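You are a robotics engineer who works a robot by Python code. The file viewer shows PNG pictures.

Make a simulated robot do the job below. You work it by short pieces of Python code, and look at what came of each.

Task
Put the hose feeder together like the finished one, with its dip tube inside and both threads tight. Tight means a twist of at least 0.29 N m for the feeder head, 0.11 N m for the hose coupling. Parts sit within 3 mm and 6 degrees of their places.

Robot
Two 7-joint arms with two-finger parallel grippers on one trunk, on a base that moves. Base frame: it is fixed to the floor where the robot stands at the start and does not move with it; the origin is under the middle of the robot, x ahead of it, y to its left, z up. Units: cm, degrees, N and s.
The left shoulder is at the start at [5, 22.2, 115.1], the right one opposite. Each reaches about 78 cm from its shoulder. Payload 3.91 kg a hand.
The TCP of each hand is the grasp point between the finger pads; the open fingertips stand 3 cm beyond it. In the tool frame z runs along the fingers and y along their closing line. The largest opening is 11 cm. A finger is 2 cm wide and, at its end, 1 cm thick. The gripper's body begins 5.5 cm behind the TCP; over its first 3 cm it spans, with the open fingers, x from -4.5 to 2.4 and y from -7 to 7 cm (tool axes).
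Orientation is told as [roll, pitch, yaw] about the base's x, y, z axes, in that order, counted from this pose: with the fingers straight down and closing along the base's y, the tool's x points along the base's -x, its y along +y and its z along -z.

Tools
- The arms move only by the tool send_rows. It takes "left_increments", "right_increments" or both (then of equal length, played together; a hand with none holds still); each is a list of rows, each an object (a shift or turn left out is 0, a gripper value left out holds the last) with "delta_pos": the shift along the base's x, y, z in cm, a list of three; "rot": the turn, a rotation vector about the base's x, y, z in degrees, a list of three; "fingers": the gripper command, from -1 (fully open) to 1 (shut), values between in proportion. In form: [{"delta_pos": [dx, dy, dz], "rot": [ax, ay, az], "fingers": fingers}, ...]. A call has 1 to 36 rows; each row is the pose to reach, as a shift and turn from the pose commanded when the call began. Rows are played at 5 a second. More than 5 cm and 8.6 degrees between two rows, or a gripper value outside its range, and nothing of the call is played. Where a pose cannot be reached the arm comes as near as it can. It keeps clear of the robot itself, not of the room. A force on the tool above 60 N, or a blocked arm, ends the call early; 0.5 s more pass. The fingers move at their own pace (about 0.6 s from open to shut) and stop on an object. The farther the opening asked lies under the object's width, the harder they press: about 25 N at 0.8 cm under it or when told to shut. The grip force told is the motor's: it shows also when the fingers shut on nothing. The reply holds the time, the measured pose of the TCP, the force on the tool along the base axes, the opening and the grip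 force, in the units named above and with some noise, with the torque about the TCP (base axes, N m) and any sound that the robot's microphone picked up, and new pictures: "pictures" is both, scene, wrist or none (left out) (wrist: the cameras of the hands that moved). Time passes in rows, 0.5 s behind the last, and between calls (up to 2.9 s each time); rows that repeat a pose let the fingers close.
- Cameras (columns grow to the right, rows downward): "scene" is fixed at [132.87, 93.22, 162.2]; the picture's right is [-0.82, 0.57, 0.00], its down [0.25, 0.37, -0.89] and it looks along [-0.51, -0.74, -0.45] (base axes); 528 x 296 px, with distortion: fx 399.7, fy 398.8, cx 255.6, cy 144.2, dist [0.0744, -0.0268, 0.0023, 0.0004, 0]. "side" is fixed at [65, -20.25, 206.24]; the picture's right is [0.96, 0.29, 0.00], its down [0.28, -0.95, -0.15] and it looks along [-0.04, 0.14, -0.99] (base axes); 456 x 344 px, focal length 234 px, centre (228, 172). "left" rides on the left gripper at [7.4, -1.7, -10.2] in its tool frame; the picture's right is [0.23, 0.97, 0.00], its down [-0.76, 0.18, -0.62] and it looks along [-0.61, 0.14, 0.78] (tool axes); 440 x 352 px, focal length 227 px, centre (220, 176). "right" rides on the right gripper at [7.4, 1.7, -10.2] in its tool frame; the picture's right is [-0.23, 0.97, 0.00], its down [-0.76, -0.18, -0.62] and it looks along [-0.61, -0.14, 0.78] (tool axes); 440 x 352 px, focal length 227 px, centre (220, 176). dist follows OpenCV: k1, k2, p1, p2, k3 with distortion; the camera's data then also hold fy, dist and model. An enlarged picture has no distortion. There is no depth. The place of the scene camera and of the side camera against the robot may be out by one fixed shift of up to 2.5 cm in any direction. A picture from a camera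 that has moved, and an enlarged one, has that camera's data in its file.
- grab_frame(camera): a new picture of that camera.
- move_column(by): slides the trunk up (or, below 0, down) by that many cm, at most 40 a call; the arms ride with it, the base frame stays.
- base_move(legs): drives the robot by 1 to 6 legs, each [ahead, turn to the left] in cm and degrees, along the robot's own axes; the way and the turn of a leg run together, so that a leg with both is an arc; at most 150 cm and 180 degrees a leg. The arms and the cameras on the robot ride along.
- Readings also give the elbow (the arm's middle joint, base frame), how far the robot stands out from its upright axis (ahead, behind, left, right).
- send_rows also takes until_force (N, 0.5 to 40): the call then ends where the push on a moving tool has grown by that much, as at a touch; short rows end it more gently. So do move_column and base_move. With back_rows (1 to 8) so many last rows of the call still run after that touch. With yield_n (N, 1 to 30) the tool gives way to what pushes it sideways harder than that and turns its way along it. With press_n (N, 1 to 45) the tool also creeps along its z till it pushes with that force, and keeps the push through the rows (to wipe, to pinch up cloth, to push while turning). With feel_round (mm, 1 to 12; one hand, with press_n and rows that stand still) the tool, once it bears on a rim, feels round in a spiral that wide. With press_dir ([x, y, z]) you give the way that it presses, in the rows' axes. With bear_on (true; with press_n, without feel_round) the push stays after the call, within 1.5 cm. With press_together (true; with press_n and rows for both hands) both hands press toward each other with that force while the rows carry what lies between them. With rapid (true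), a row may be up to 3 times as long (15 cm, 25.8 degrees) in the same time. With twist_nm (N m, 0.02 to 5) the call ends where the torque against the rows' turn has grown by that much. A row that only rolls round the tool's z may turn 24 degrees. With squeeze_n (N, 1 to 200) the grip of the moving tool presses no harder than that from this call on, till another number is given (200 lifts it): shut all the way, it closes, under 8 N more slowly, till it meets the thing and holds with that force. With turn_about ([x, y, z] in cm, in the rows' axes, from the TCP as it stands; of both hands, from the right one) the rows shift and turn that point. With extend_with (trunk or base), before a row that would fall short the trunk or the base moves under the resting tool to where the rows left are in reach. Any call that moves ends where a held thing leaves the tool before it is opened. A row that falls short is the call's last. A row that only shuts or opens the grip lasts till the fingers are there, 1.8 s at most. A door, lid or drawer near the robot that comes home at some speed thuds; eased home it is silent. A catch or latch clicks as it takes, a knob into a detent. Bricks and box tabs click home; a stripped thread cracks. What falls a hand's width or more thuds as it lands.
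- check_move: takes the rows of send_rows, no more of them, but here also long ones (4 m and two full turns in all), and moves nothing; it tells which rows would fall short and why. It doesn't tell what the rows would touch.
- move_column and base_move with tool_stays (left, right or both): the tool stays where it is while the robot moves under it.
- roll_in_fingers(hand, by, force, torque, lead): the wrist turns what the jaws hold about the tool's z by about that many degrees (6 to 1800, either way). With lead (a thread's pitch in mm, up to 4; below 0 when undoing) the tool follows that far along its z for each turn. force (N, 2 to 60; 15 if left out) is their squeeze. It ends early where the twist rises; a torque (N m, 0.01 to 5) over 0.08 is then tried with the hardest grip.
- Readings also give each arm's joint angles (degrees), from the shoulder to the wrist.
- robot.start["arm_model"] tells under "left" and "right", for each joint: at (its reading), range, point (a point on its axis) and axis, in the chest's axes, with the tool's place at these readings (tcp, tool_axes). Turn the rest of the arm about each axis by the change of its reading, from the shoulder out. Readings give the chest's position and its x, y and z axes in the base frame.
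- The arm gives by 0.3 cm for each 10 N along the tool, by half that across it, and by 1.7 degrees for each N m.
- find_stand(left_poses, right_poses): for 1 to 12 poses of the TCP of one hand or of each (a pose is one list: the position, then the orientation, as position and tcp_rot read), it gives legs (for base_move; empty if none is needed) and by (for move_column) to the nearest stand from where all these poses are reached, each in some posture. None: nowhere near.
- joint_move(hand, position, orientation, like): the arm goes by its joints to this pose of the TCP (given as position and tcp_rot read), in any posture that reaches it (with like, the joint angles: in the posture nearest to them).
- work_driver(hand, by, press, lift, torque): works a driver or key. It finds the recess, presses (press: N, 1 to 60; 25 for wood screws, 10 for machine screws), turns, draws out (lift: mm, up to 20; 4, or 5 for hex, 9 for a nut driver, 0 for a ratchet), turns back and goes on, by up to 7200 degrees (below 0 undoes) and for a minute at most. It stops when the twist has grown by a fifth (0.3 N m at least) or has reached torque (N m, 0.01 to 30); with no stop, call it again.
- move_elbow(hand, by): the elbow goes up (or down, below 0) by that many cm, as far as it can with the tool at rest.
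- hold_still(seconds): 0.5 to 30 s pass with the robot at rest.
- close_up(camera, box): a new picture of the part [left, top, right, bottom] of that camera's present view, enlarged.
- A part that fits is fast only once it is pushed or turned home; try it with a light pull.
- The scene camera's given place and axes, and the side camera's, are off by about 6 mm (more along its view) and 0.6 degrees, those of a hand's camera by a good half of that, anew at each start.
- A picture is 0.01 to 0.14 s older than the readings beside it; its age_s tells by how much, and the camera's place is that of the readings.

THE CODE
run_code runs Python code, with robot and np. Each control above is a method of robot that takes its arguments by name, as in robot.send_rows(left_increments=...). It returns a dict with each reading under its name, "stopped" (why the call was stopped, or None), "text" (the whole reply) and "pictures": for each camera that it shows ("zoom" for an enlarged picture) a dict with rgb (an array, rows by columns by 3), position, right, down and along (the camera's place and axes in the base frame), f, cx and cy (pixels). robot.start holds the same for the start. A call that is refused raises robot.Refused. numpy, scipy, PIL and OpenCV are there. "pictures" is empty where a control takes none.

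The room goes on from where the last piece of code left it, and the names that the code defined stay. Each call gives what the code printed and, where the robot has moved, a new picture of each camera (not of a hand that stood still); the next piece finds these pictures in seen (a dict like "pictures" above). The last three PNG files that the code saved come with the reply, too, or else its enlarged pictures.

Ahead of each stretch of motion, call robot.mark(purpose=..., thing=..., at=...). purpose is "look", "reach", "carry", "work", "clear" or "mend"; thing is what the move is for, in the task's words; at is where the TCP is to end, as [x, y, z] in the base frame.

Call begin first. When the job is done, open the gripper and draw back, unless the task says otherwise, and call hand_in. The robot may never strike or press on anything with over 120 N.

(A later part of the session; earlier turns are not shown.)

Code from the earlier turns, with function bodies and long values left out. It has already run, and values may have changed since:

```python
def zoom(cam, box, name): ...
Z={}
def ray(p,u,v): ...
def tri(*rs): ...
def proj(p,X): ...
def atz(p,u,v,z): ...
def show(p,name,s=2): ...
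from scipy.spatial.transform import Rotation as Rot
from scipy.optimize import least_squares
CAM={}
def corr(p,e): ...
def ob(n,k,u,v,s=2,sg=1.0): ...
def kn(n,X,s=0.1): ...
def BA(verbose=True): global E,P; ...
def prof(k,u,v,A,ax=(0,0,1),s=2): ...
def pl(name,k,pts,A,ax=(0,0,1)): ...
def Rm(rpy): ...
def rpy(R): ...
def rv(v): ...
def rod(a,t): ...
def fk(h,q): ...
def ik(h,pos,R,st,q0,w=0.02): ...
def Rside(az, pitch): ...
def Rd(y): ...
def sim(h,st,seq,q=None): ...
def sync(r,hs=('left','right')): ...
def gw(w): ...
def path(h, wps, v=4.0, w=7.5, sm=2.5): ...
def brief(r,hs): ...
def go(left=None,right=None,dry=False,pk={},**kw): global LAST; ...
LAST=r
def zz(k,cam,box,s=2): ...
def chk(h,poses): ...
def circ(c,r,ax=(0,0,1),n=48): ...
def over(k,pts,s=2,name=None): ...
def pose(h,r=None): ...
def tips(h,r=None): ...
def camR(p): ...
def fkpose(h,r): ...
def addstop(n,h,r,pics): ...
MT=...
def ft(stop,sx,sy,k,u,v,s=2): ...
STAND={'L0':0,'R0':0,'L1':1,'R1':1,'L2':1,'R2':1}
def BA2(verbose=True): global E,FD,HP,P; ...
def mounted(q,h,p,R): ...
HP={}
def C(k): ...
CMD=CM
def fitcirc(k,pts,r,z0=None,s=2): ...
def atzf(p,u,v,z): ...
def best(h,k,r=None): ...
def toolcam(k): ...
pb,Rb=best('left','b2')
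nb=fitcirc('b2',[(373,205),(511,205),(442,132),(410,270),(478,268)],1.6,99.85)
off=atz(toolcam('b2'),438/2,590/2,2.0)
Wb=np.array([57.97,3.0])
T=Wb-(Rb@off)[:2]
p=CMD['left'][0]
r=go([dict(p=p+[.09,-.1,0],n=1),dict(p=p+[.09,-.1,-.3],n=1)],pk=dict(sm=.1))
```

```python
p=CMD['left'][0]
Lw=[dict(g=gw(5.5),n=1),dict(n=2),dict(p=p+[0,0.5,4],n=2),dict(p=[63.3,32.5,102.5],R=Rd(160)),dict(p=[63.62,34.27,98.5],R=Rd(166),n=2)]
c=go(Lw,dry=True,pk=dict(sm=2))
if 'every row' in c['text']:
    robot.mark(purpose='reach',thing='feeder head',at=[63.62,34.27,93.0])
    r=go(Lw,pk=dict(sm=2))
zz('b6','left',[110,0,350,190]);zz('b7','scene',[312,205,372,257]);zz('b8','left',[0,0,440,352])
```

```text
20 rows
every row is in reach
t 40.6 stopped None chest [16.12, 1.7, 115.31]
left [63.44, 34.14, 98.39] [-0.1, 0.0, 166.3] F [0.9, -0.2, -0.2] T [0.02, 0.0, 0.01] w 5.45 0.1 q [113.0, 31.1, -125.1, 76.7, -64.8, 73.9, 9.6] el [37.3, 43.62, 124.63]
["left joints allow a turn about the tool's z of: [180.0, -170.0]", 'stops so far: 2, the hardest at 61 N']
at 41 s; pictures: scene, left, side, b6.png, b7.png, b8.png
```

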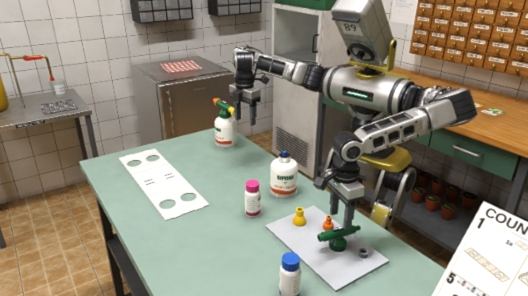

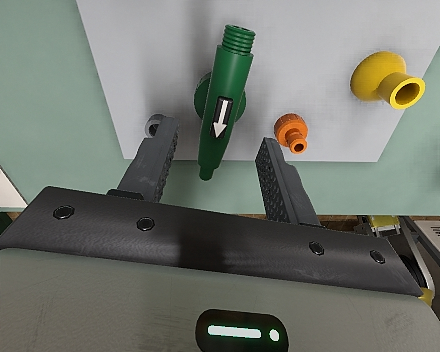

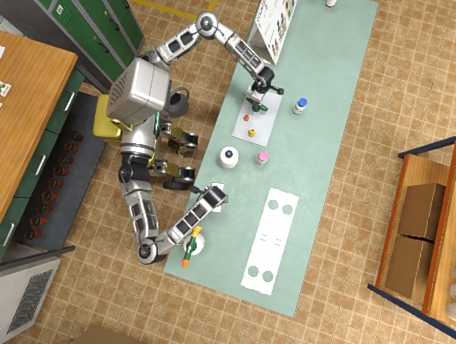

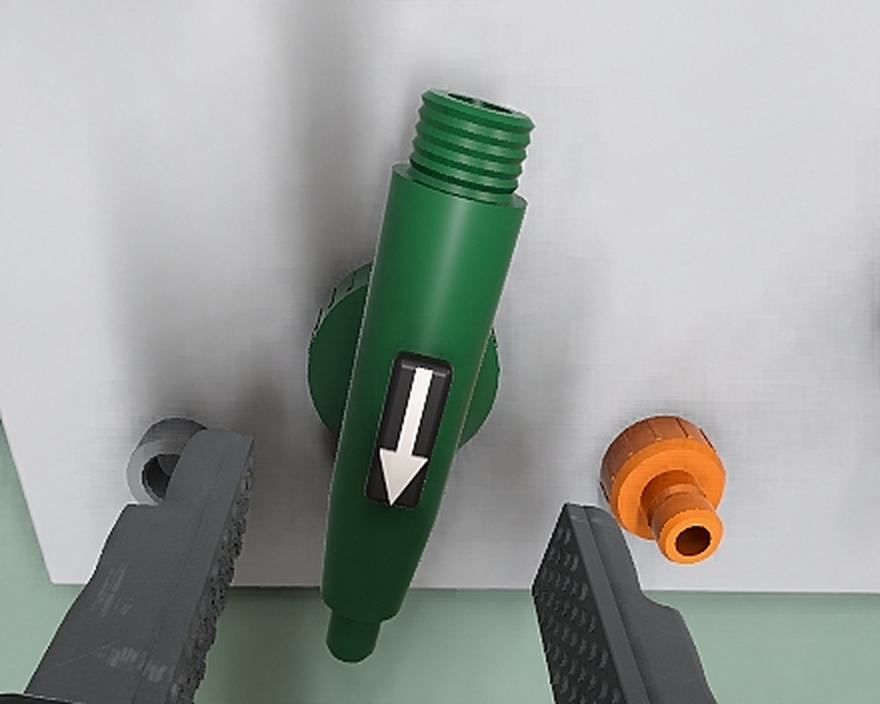

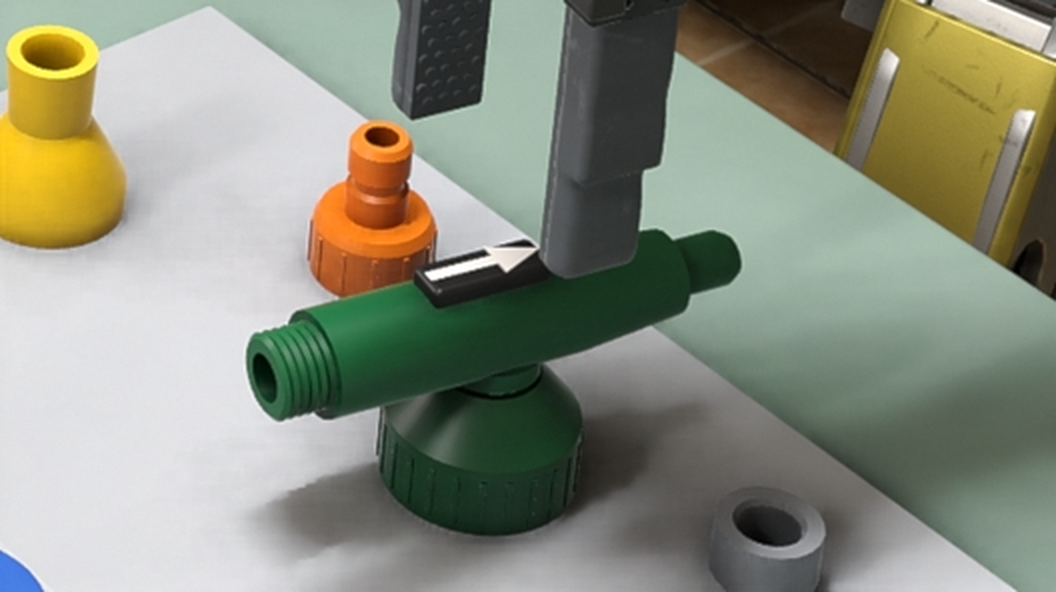

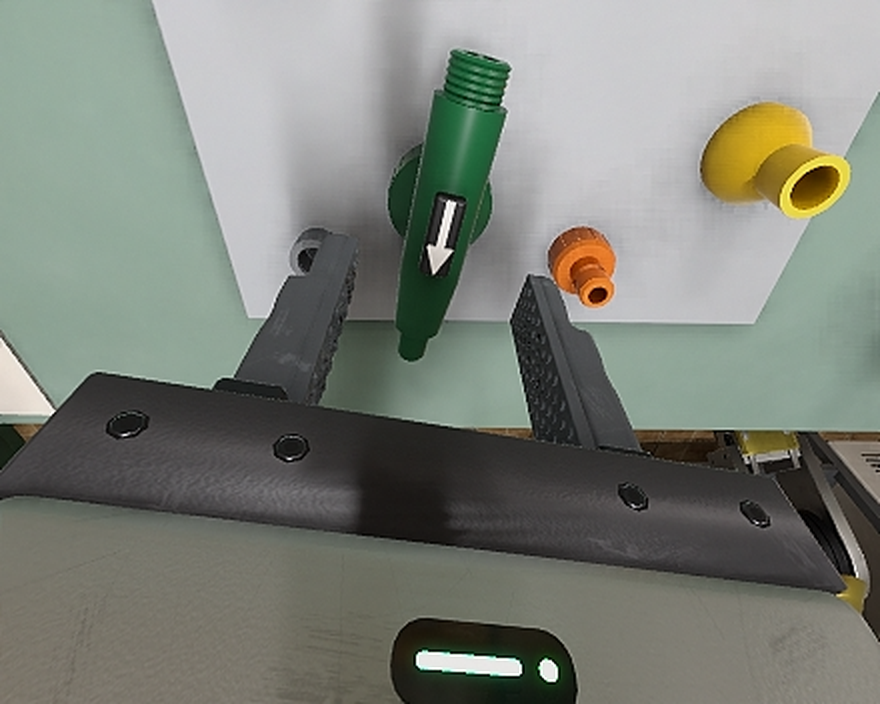

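```python
addstop('L4','left',LAST,['b6','b8']);STAND['L4']=1
ob('rose','a9',441,614);ob('m1','a9',364,51)
ob('rose','b8',814,185,sg=.5);ob('coup','b6',693,540);ob('m1','b8',754,323,sg=.7);ob('m3','b6',52,582);ob('thr','b6',481,104,sg=1.5)
ob('thr','b7',263,378);ob('coup','b7',382,135);ob('rose','b7',52,52)
ob('arrow','b6',391,505);ob('arrow','b7',540,247);ob('arrow','w',366,99);ob('arrow','g',420,406);ob('arrow','v',525,515)
ft('L4',1,-1,'b6',253,436);ft('L4',1,1,'b6',567,502);ft('L4',-1,1,'b6',532,594);ft('L4',1,1,'b7',412,118);ft('L4',-1,1,'b7',481,101)
BA2()
hax=P['thr']-P['tip'];hax[2]=0;print(np.linalg.norm(hax),np.degrees(np.arctan2(hax[1],hax[0])));hax/=np.linalg.norm(hax)
sil=[('b6',307,360),('b6',499,378),('b7',378,445),('b7',583,440),('u',665,410),('v',445,440),('g',361,500)]
def fitaxis(sil,x0):
    def f(x):
        o=[]
        for k,u,v in sil:
            a,d=ray(C(k),(u+.5)/2,(v+.5)/2);n=np.cross(d,[0,0,1]);n/=np.linalg.norm(n);o.append(abs((a-np.r_[x[:2],0])@n)-x[2])
        return o
    s=least_squares(f,x0);return np.round(s.x,2),np.round(s.fun,2)
print(fitaxis(sil[:4],[63.6,34.3,2.37]))
Hc=P['tip']+6.5*hax;print(Hc)
for k in('b6','b7','w'): over(k,circ([*Hc[:2],88.4],2.37)+circ([*Hc[:2],86.65],2.37)+circ(P['thr'],.9,hax)+circ(P['tip'],.5,hax))
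```

```text
scene [ 0.98  1.42  1.16  0.74 -0.04  0.22]
side [-0.2  -0.19  0.84  0.16 -0.19 -0.34]
left [ 0.09  0.09 -0.17  0.14 -0.33  0.21]
right [ 0.02 -0.1  -0.05  0.08 -0.22  0.03]
finger [-0.03  0.1   0.03] odo [-0.01 -0.08 -0.02]
arrow [62.5  34.46 92.98] [0.04 0.04 0.14]
bot [ 68.34 -48.57  99.84] [0.07 0.09 0.17]
coup [60.21 27.01 90.84] [0.04 0.04 0.14]
farrow [ 54.24 -39.72 104.78] [0.08 0.1  0.16]
frose [ 54.34 -31.42 103.04] [0.08 0.08 0.15]
m1 [55.5  15.75 86.55] [0.04 0.04 0.14]
m2 [74.36 15.44 86.54] [0.07 0.08 0.14]
m3 [56.31 45.62 86.55] [0.05 0.05 0.14]
m4 [75.18 45.07 86.55] [0.07 0.07 0.14]
rose [65.18 20.01 91.37] [0.04 0.04 0.13]
stand [60.61 40.54 88.14] [0.06 0.06 0.15]
thr [69.53 32.71 91.26] [0.05 0.05 0.14]
tip [57.24 35.78 91.36] [0.07 0.06 0.15]
tube [ 60.61  40.53 101.32] [0.05 0.05 0.13]
R2 [ 68.08 -48.75 106.06] [ -0.09   0.11 -49.98]
R3 [ 57.87   3.08 101.19] [-0.13 -0.17 20.12]
L4 [63.51 34.2  98.38] [-1.0000e-01  1.0000e-02  1.6619e+02]
cost 32.19453196293293 []
12.66545651236517 -14.001137296158097
(array([63.59, 34.23,  2.35]), array([-0.03, -0.05,  0.06,  0.02]))
[63.55101831 34.20661526 91.35708472]
at 41 s; pictures: b6.png, b7.png, w.png
```

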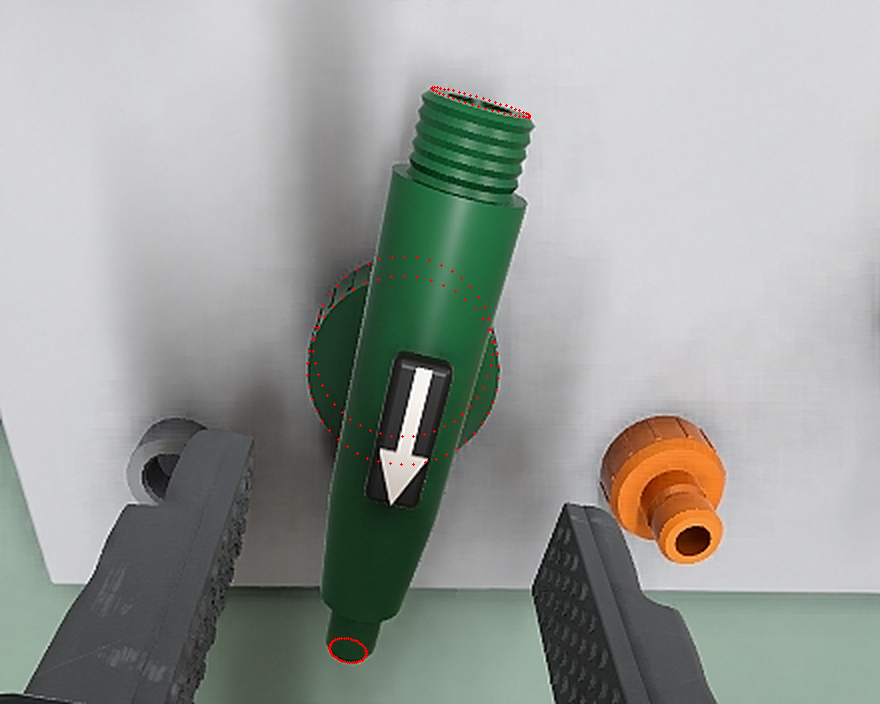

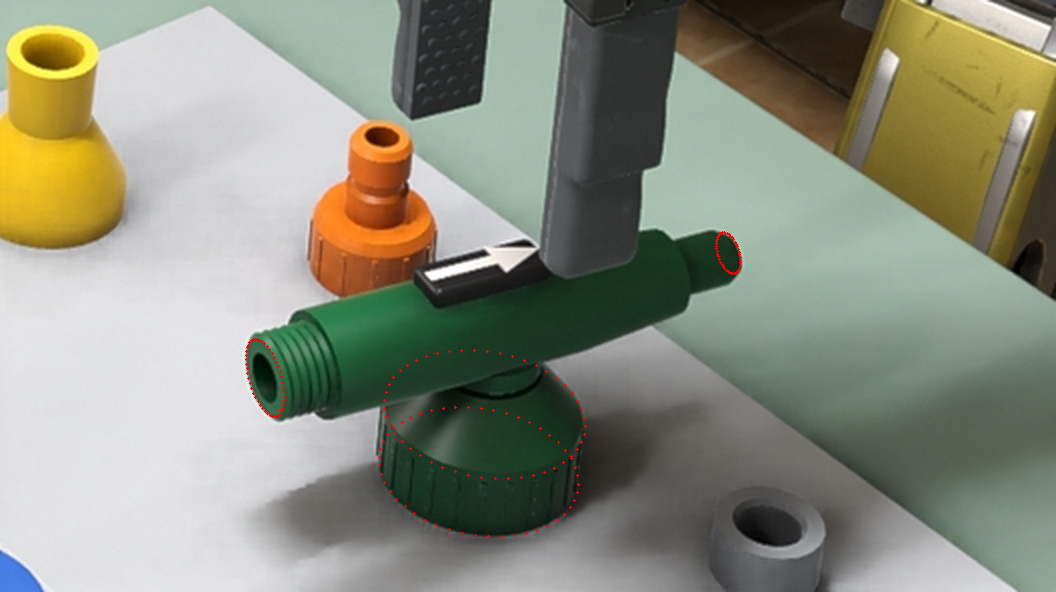

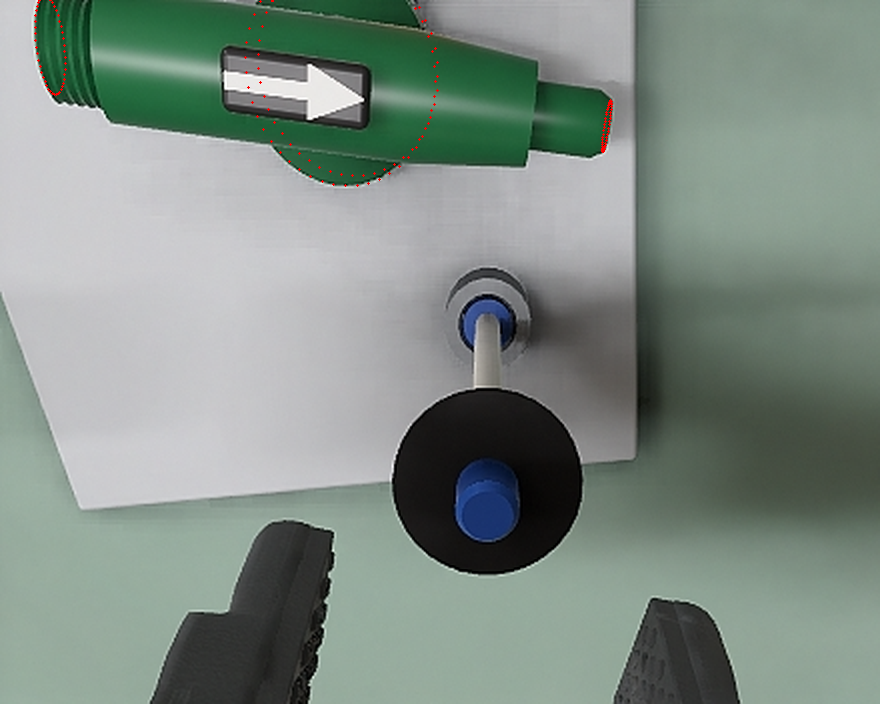

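```python
CMD['left']=HP['L4']
r=go([dict(p=[63.58,34.22,93.1],R=Rd(166),g=gw(4.8),n=4)],pk=dict(sm=1),until_force=10)
if not r['stopped']: r=go([dict(g=1,n=1),dict(n=1)],pk=dict(sm=.1))
zz('b9','left',[100,0,380,230]);zz('c1','scene',[312,205,372,257])
HEAD=dict(z=1.78,x=0.)
def headpts(p,R,x=0,z=1.78):
    c=p+R@[x,0,z];a=R[:,0]
    return circ(c+6.15*a,.9,a)+circ(c-6.5*a,.5,a,24)+circ(c+4.77*R[:,2],2.36,R[:,2])+[c+R@[-1.1,0,-1.66]]
pb,Rb=best('left','b9');print(pb,rpy(Rb))
for k in('b9','c1'): over(k,headpts(pb,Rb))
```

```text
t 43.1 stopped None chest [16.12, 1.7, 115.31]
left [63.73, 34.11, 93.25] [-0.1, 0.1, 166.2] F [-0.2, -0.1, -0.2] T [0.0, 0.03, 0.03] w 4.87 0.0 q [107.5, 30.7, -126.2, 76.4, -67.7, 68.5, 10.4] el [38.05, 43.52, 122.19]
["left joints allow a turn about the tool's z of: [180.0, -170.0]", 'stops so far: 2, the hardest at 61 N']
t 43.8 stopped None chest [16.12, 1.7, 115.31]
left [63.75, 34.11, 93.25] [-0.1, 0.1, 166.2] F [-0.3, 0.7, 0.1] T [0.02, -0.02, -0.04] w 2.47 24.8 q [107.5, 30.7, -126.2, 76.4, -67.7, 68.5, 10.3] el [38.05, 43.52, 122.19]
['left_mean force: [0.24, -0.1, 0.0]', 'right_mean force: [0.19, 0.03, 0.1]', "left joints allow a turn about the tool's z of: [180.0, -170.0]", 'stops so far: 2, the hardest at 61 N']
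[63.66858736 34.19198215 93.23026219] [-1.05194992e-01  7.38461347e-02  1.66181176e+02]
at 44 s; pictures: scene, left, side, b9.png, c1.png
```

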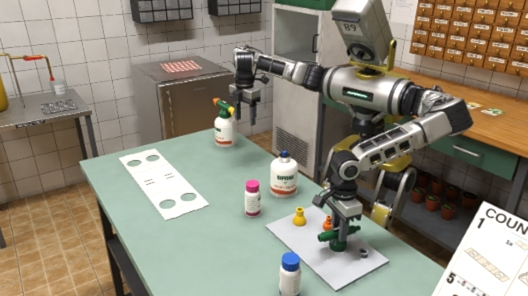

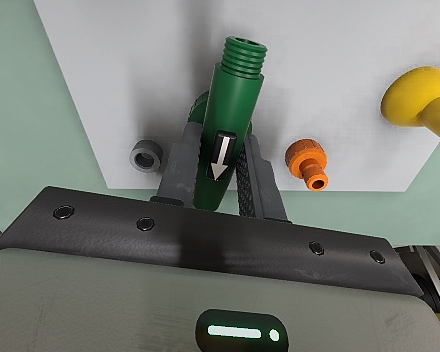

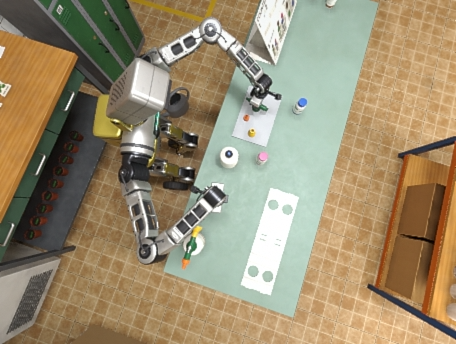

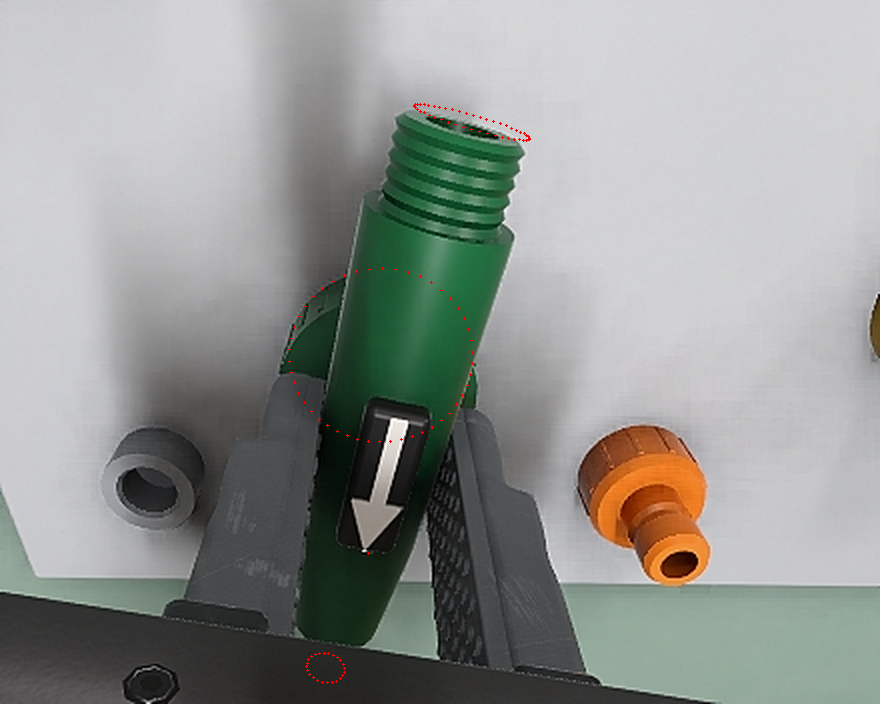

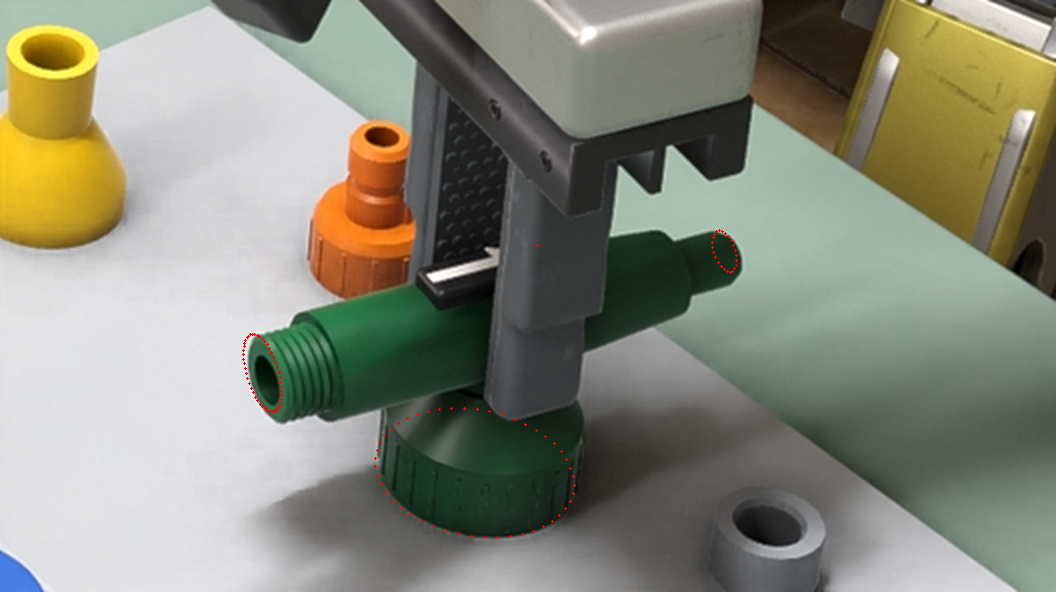

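```python
HEAD=dict(x=-0.1,z=1.9)
CMD['left']=(pb,Rb)
Rh=Rside(-14,0);tipT=np.array([HEAD['x']-6.5,0,HEAD['z']])
pr=P['rose']-Rh@tipT;print(pr)
Rm1=rv(Rd(166)[:,1]*10)@Rd(166)
print(Rm1[:,2])
Lw=[dict(p=pb+[0,0,3],n=2),dict(p=[63.6,33,100.5],R=Rm1),dict(p=pr+[0,0.5,3.5],R=Rh),dict(p=pr+[0,0,0.9],n=2)]
c=go(Lw,dry=True)
if 'every row' in c['text']:
    robot.mark(purpose='carry',thing='feeder head, spout into the rose',at=list(map(float,pr)))
    r=go(Lw)
zz('c2','left',[100,0,380,230]);zz('c3','scene',[270,165,340,230]);zz('c4','side',[228,108,278,152])
pb,Rb=best('left','c2');print(pb,rpy(Rb),Rb[:,0])
for k in('c2','c3','c4'): over(k,headpts(pb,Rb,**HEAD)+circ(P['rose'],.72))
```

```text
[63.34085641 20.47430839 97.96872653]
[ 0.16849008 -0.0420093  -0.98480775]
19 rows
every row is in reach
t 48.8 stopped None chest [16.12, 1.7, 115.38]
left [63.36, 20.49, 98.87] [-91.1, 89.8, 75.0] F [0.2, 0.0, -0.8] T [-0.04, 0.03, 0.01] w 2.46 25.1 q [4.5, 9.4, -18.0, 119.2, -162.2, 30.2, -5.3] el [18.96, 29.47, 86.37]
["left joints allow a turn about the tool's z of: [170.0, -30.0]", 'stops so far: 2, the hardest at 61 N']
[63.33159124 20.54842284 98.86039684] [-90.8784976   89.73143129  75.2435001 ] [-0.00119393 -0.00453279  0.99998901]
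at 49 s; pictures: scene, left, side, c2.png, c3.png, c4.png
```

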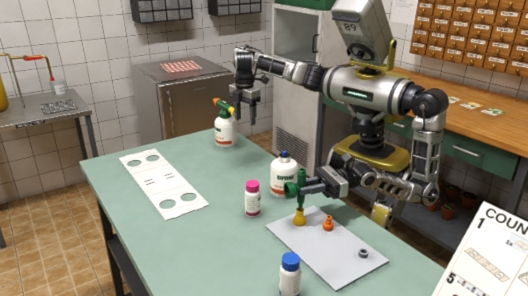

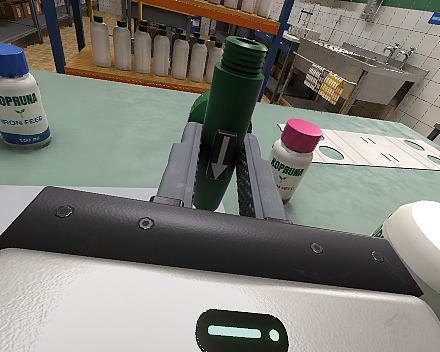

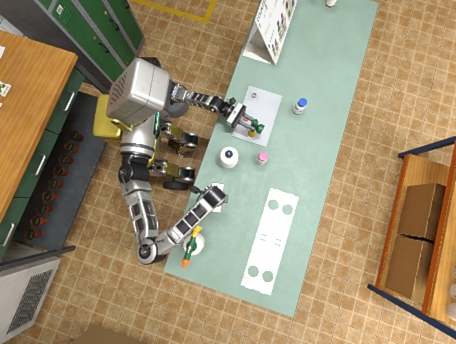

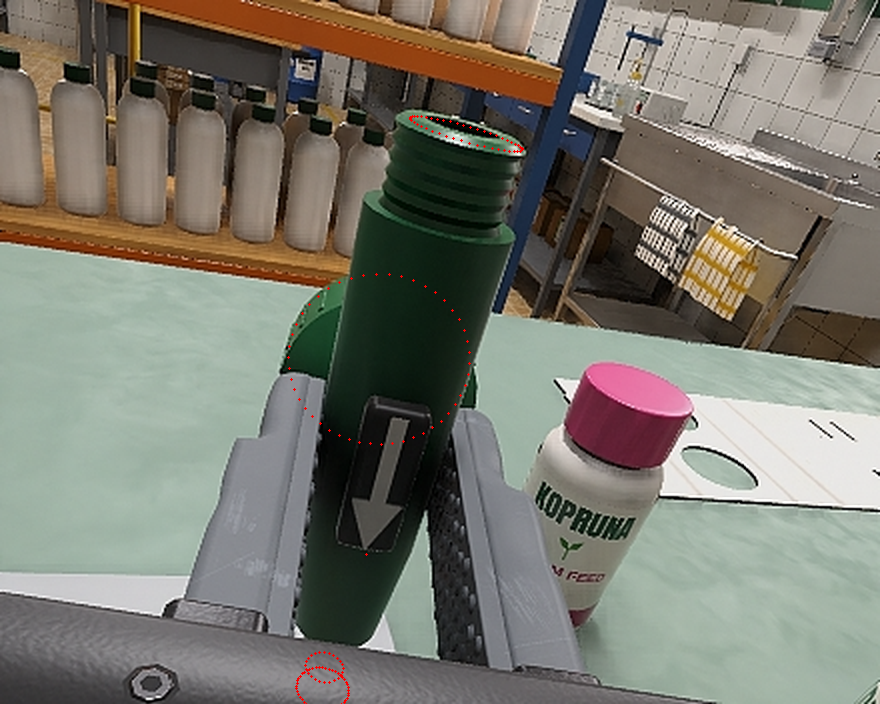

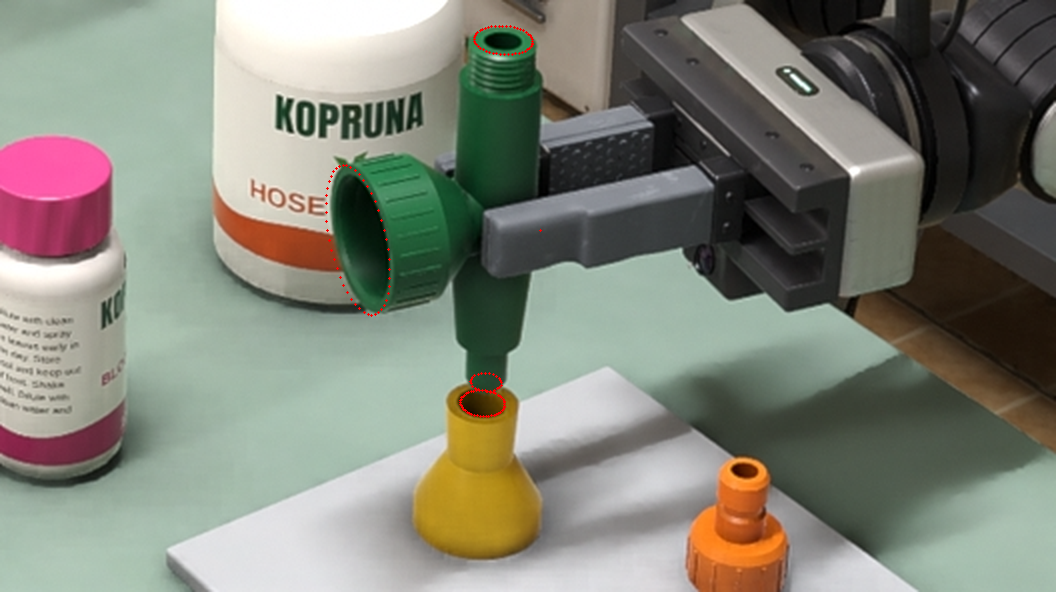

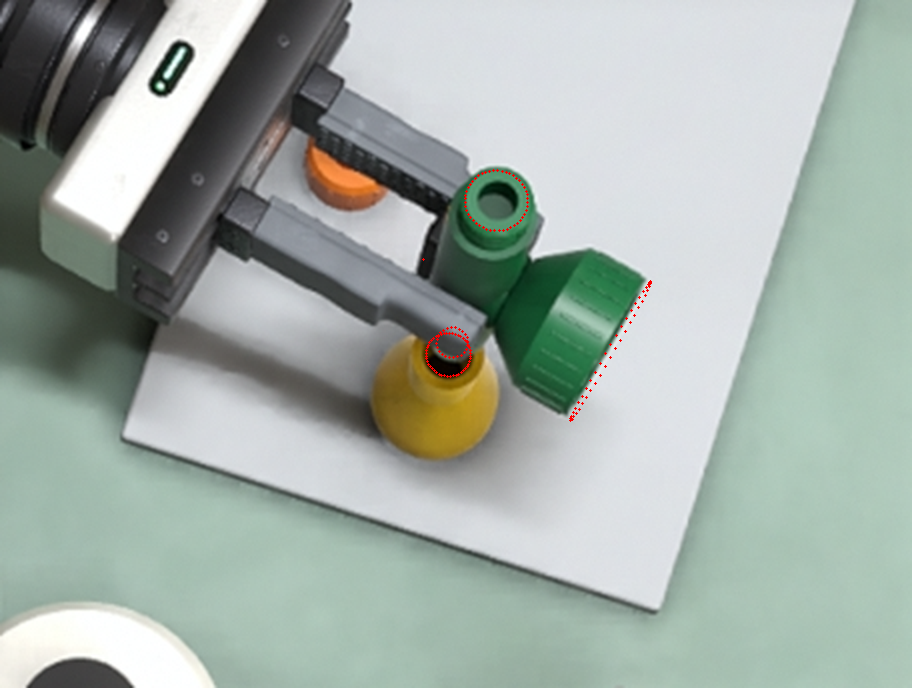

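```python
CMD['left']=(pb,Rb)
robot.mark(purpose='work',thing='rose onto the spout of the feeder head',at=[63.34,20.45,96.2])
r=go([dict(p=[63.33,20.45,98.2],n=2),dict(p=[63.33,20.45,95.3],v=.25)],pk=dict(sm=.1),until_force=20)
zz('c2','left',[100,0,380,230]);zz('c3','scene',[280,195,320,228])
pb,Rb=best('left','c2');print(pb,Rb[:,0])
over('c2',headpts(pb,Rb,**HEAD))
```

```text
t 52.0 stopped None chest [16.02, 1.67, 115.3]
left [63.47, 20.3, 96.27] [-168.2, 88.7, -1.9] F [0.1, 0.9, 14.6] T [0.01, -0.09, 0.05] w 2.47 25.1 q [0.3, 2.8, -13.7, 115.1, -150.2, 25.8, -24.3] el [18.15, 26.14, 85.48]
["left joints allow a turn about the tool's z of: [170.0, -10.0]", 'heard: snap', 'stops so far: 2, the hardest at 61 N']
[63.41655952 20.30780702 96.25906103] [-2.30287709e-02  9.65352115e-04  9.99734337e-01]
at 52 s; pictures: scene, left, side, c3.png, c2.png
```

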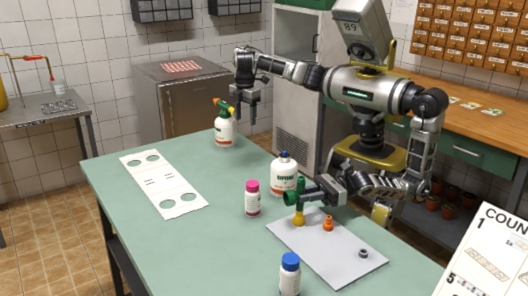

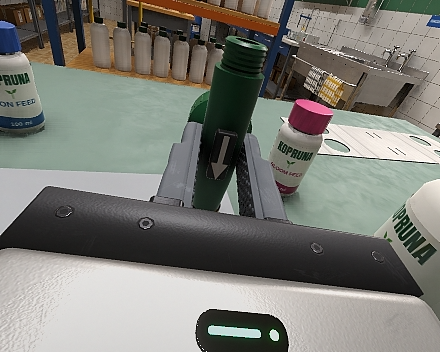

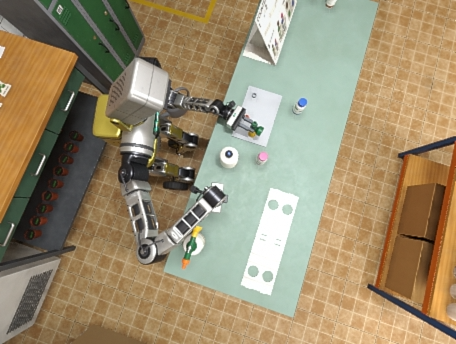

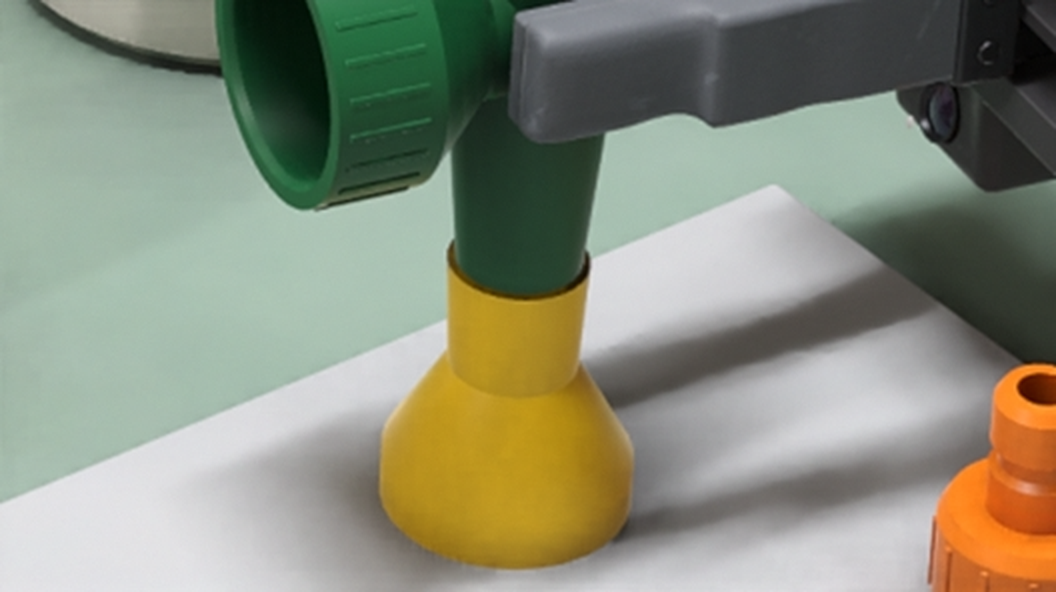

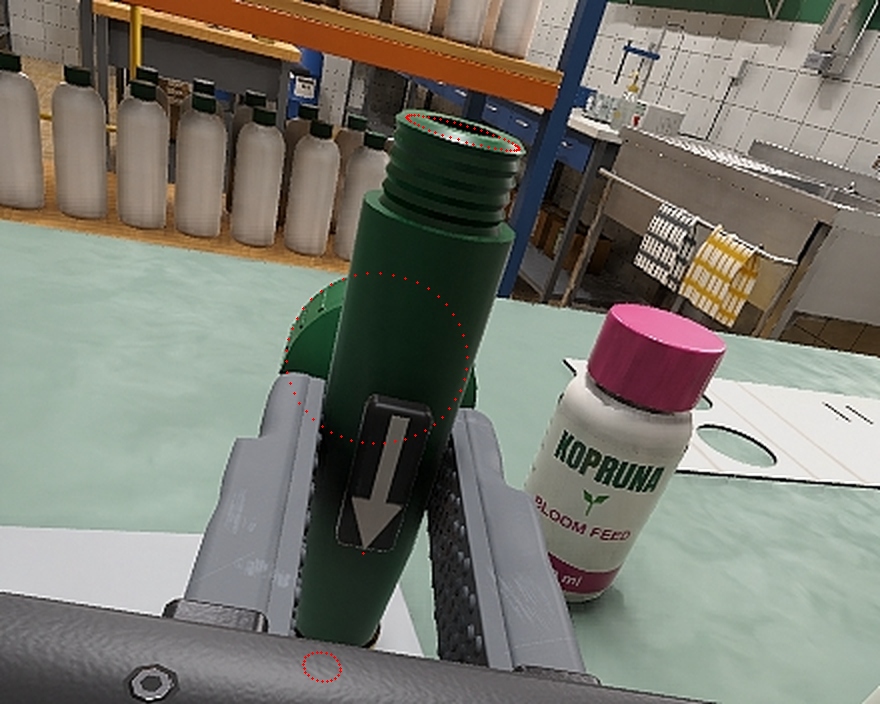

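```python
Lw=[dict(p=[63.33,20.45,99],n=2.5),dict(p=[65,24,103.2],R=Rside(-9,0),v=3),dict(p=[60.5,41,103],R=Rside(15,0),v=3.5)]
c=go(Lw,dry=True)
if 'every row' in c['text']:
    robot.mark(purpose='carry',thing='feeder head with its rose',at=[60.5,41,103])
    r=go(Lw)
    if not r['stopped']:
        robot.mark(purpose='reach',thing='hose coupling',at=[60.2,27,89.9])
        r=robot.base_move(legs=[[-2.2,7.5]]);LAST=r;sync(r);print(r['text'])
zz('c5','scene',[320,170,410,265])
```

```text
12 rows
every row is in reach
t 54.8 stopped None chest [16.33, 1.75, 115.38]
left [60.44, 40.94, 102.89] [-60.0, 90.0, 134.6] F [-0.8, 0.1, -0.1] T [0.04, 0.0, -0.02] w 2.46 25.3 q [6.6, -3.0, 13.9, 124.0, -163.1, 42.0, -17.5] el [21.86, 24.55, 86.07]
["left joints allow a turn about the tool's z of: [160.0, 0.0]", 'stops so far: 2, the hardest at 61 N']
time_s: 56.6
left_position: [53.09, 45.89, 102.75]
left_tcp_rot: [-76.5, 89.8, 125.6]
left_force: [-0.3, -0.1, -1.0]
left_torque: [-0.02, 0.02, 0.0]
left_grip_width: 2.46
left_gripper_force: 25.2
left_joint angles: [6.5, -1.5, 13.1, 124.0, -163.9, 41.7, -15.3]
left_elbow: [16.53, 25.29, 85.81]
right_position: [59.27, -12.94, 107.92]
right_tcp_rot: [0.1, 0.1, 17.4]
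right_force: [0.3, 0.0, -0.5]
right_torque: [0.01, 0.0, 0.01]
right_grip_width: 6.49
right_gripper_force: 0.0
right_joint angles: [117.6, 66.0, -99.4, 113.9, -73.2, 100.0, -129.1]
right_elbow: [47.07, -38.42, 121.5]
trunk travel left (down, up): [-39.5, 8.7]
robot x, y, heading: [14.2, 1.24, 20.0]
stands out: [54.9, 29.3, 34.1, 55.1]
chest position: [14.12, 1.23, 115.3]
chest axes: [[0.9397, 0.342, 0.0002], [-0.342, 0.9397, -0.0001], [-0.0002, 0.0, 1.0]]
stops so far: 2, the hardest at 61 N
at 57 s; pictures: scene, right, left, side, c5.png
```

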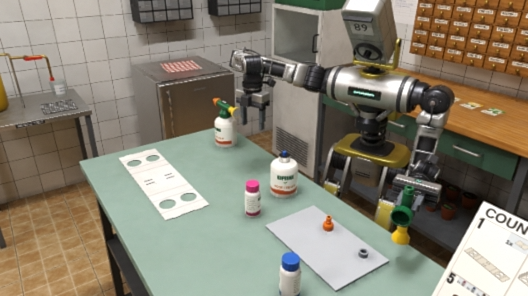

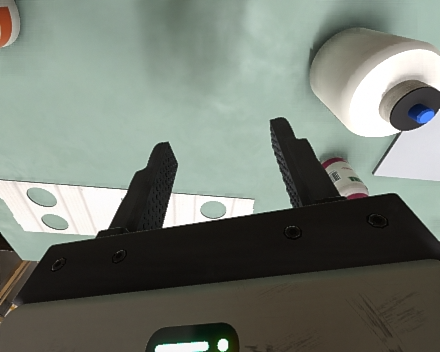

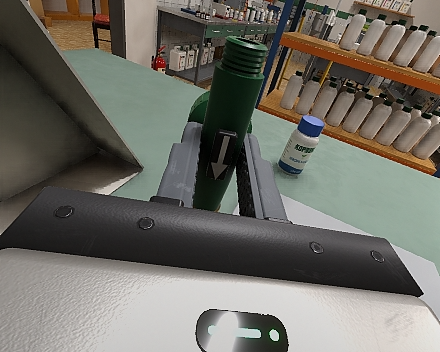

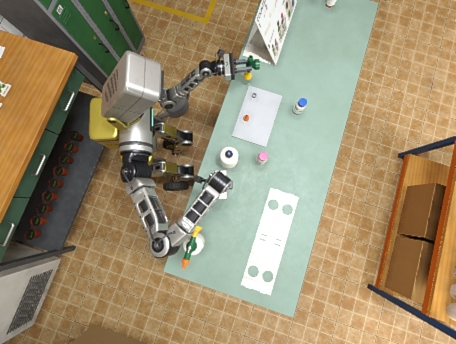

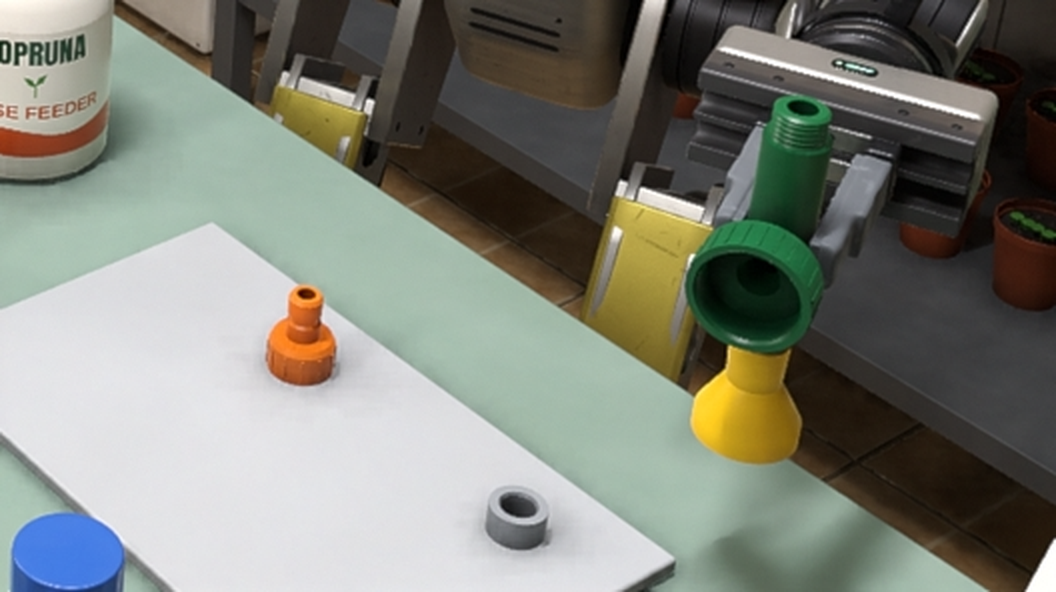

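```python
for h in CMD: CMD[h]=best(h,seen[h])
Rw=[dict(p=[60,20,107.5],R=Rd(42),g=gw(5.5)),dict(p=[60.2,27,101],R=Rd(45)),dict(p=[60.2,27,95.5],n=2)]
c=go(None,Rw,dry=True)
chk('right',[([60.2,27,101],Rd(45)),([60.2,27,89.8],Rd(45))])
if 'every row' in c['text']:
    r=go(None,Rw)
    zz('c6','right',[110,20,330,196]);zz('c7','scene',[305,195,355,240])
    pb,Rb=best('right','c6');print(pb,rpy(Rb))
    for k in('c6','c7'): over(k,circ(P['coup'],.4,n=24)+circ(P['coup']-[0,0,4.25],1.57)+tips('right'))
```

```text
16 rows
every row is in reach
every row is in reach
t 60.0 stopped None chest [14.13, 1.24, 115.28]
right [60.19, 27.01, 95.57] [0.0, 0.2, 45.2] F [-0.2, -0.3, 1.1] T [0.0, 0.01, 0.02] w 5.61 0.1 q [93.4, -13.5, -100.4, 40.4, -79.2, 85.5, -152.0] el [50.33, 0.04, 116.58]
["right joints allow a turn about the tool's z of: [330.0, -20.0]", 'stops so far: 2, the hardest at 61 N']
[60.20977906 27.06130454 95.59107774] [-3.21735870e-02  2.53940612e-01  4.52417682e+01]
at 60 s; pictures: scene, right, left, side, c6.png, c7.png
```

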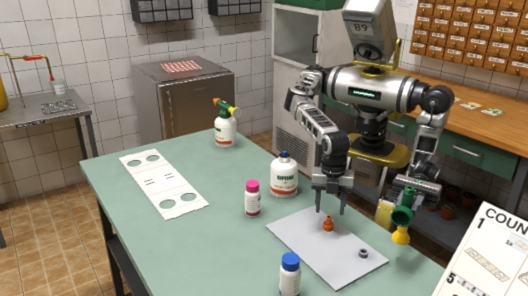

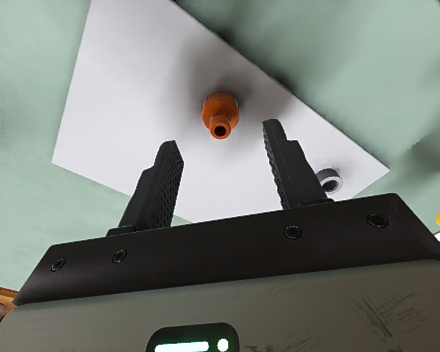

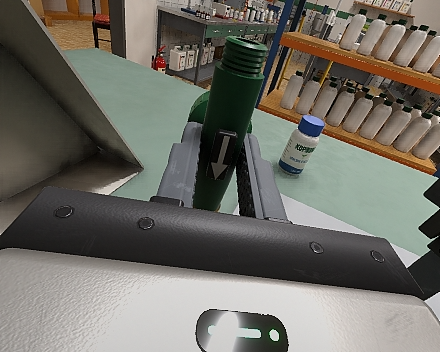

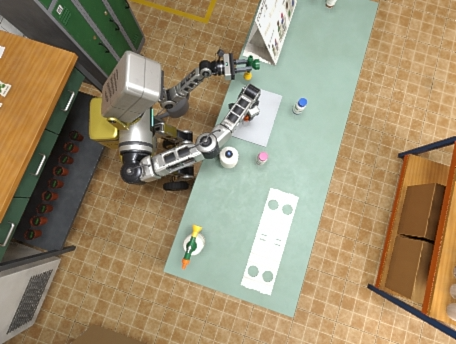

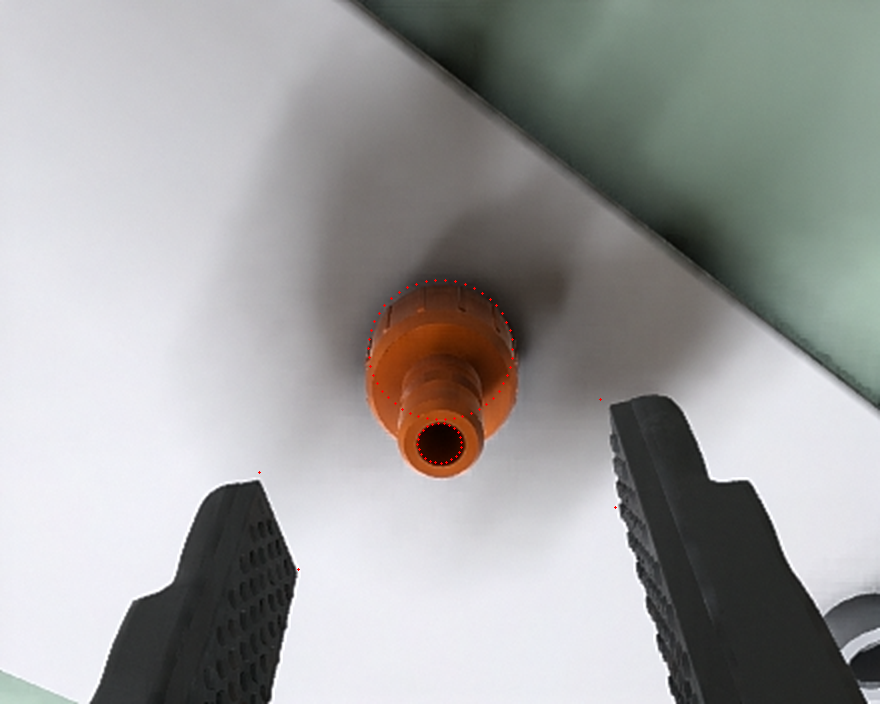

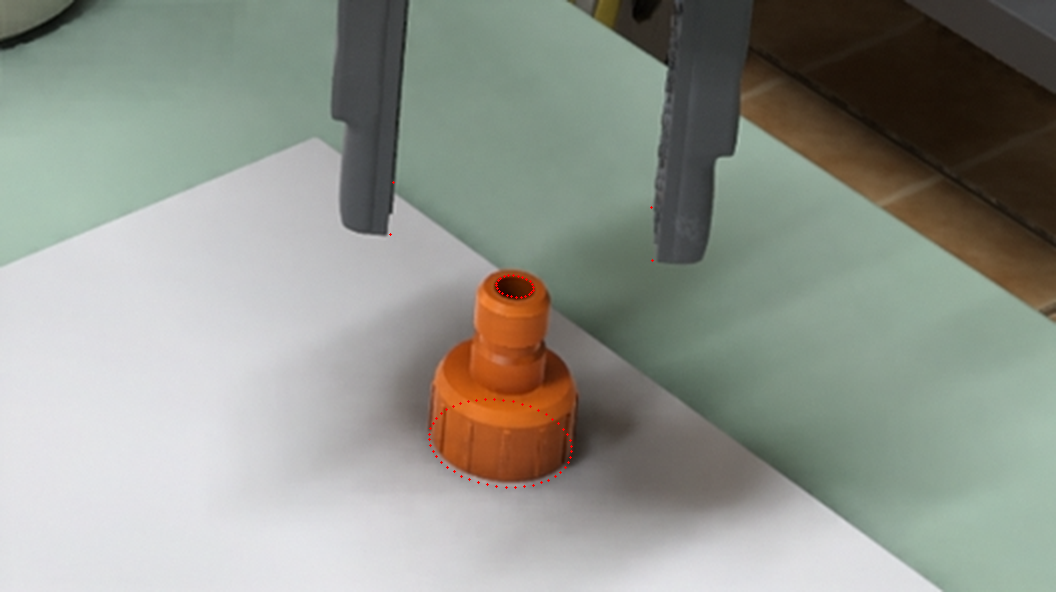

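```python
CMD['right']=(pb,Rb)
r=go(None,[dict(p=[60.21,27.03,89.98],R=Rd(45),g=gw(4.8),n=4)],pk=dict(sm=1),until_force=8)
if not r['stopped']: r=go(None,[dict(g=1,n=1),dict(n=1)],pk=dict(sm=.1))
zz('c6','right',[140,70,300,198]);zz('c7','scene',[305,195,355,240])
pb,Rb=best('right','c6');print(pb,rpy(Rb))
for k in('c6','c7'): over(k,circ(pb+Rb@[0,0,pb[2]-90.84],.4,n=24)+circ(pb+Rb@[0,0,pb[2]-86.72],1.57)+tips('right'))
```

```text
t 62.8 stopped None chest [14.12, 1.23, 115.28]
right [60.24, 26.92, 89.89] [0.1, -0.3, 44.7] F [0.0, 0.4, -0.1] T [0.0, 0.02, 0.0] w 4.69 0.1 q [87.3, -14.1, -103.1, 39.0, -82.0, 79.9, -151.9] el [49.63, 0.35, 113.53]
["right joints allow a turn about the tool's z of: [330.0, -20.0]", 'stops so far: 2, the hardest at 61 N']
t 63.5 stopped None chest [14.12, 1.23, 115.28]
right [60.24, 26.91, 89.92] [0.1, -0.2, 44.7] F [-0.2, -0.7, 0.2] T [0.0, 0.0, 0.0] w 2.99 24.8 q [87.3, -14.1, -103.1, 39.0, -82.0, 79.9, -152.0] el [49.63, 0.35, 113.53]
['left_mean force: [-0.08, 0.22, -0.8]', 'right_mean force: [-0.26, 0.23, 0.23]', "right joints allow a turn about the tool's z of: [330.0, -20.0]", 'stops so far: 2, the hardest at 61 N']
[60.19790538 26.89094123 89.86228346] [ 0.10503053 -0.20711633 44.68954989]
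at 64 s; pictures: scene, right, side, c6.png, c7.png
```

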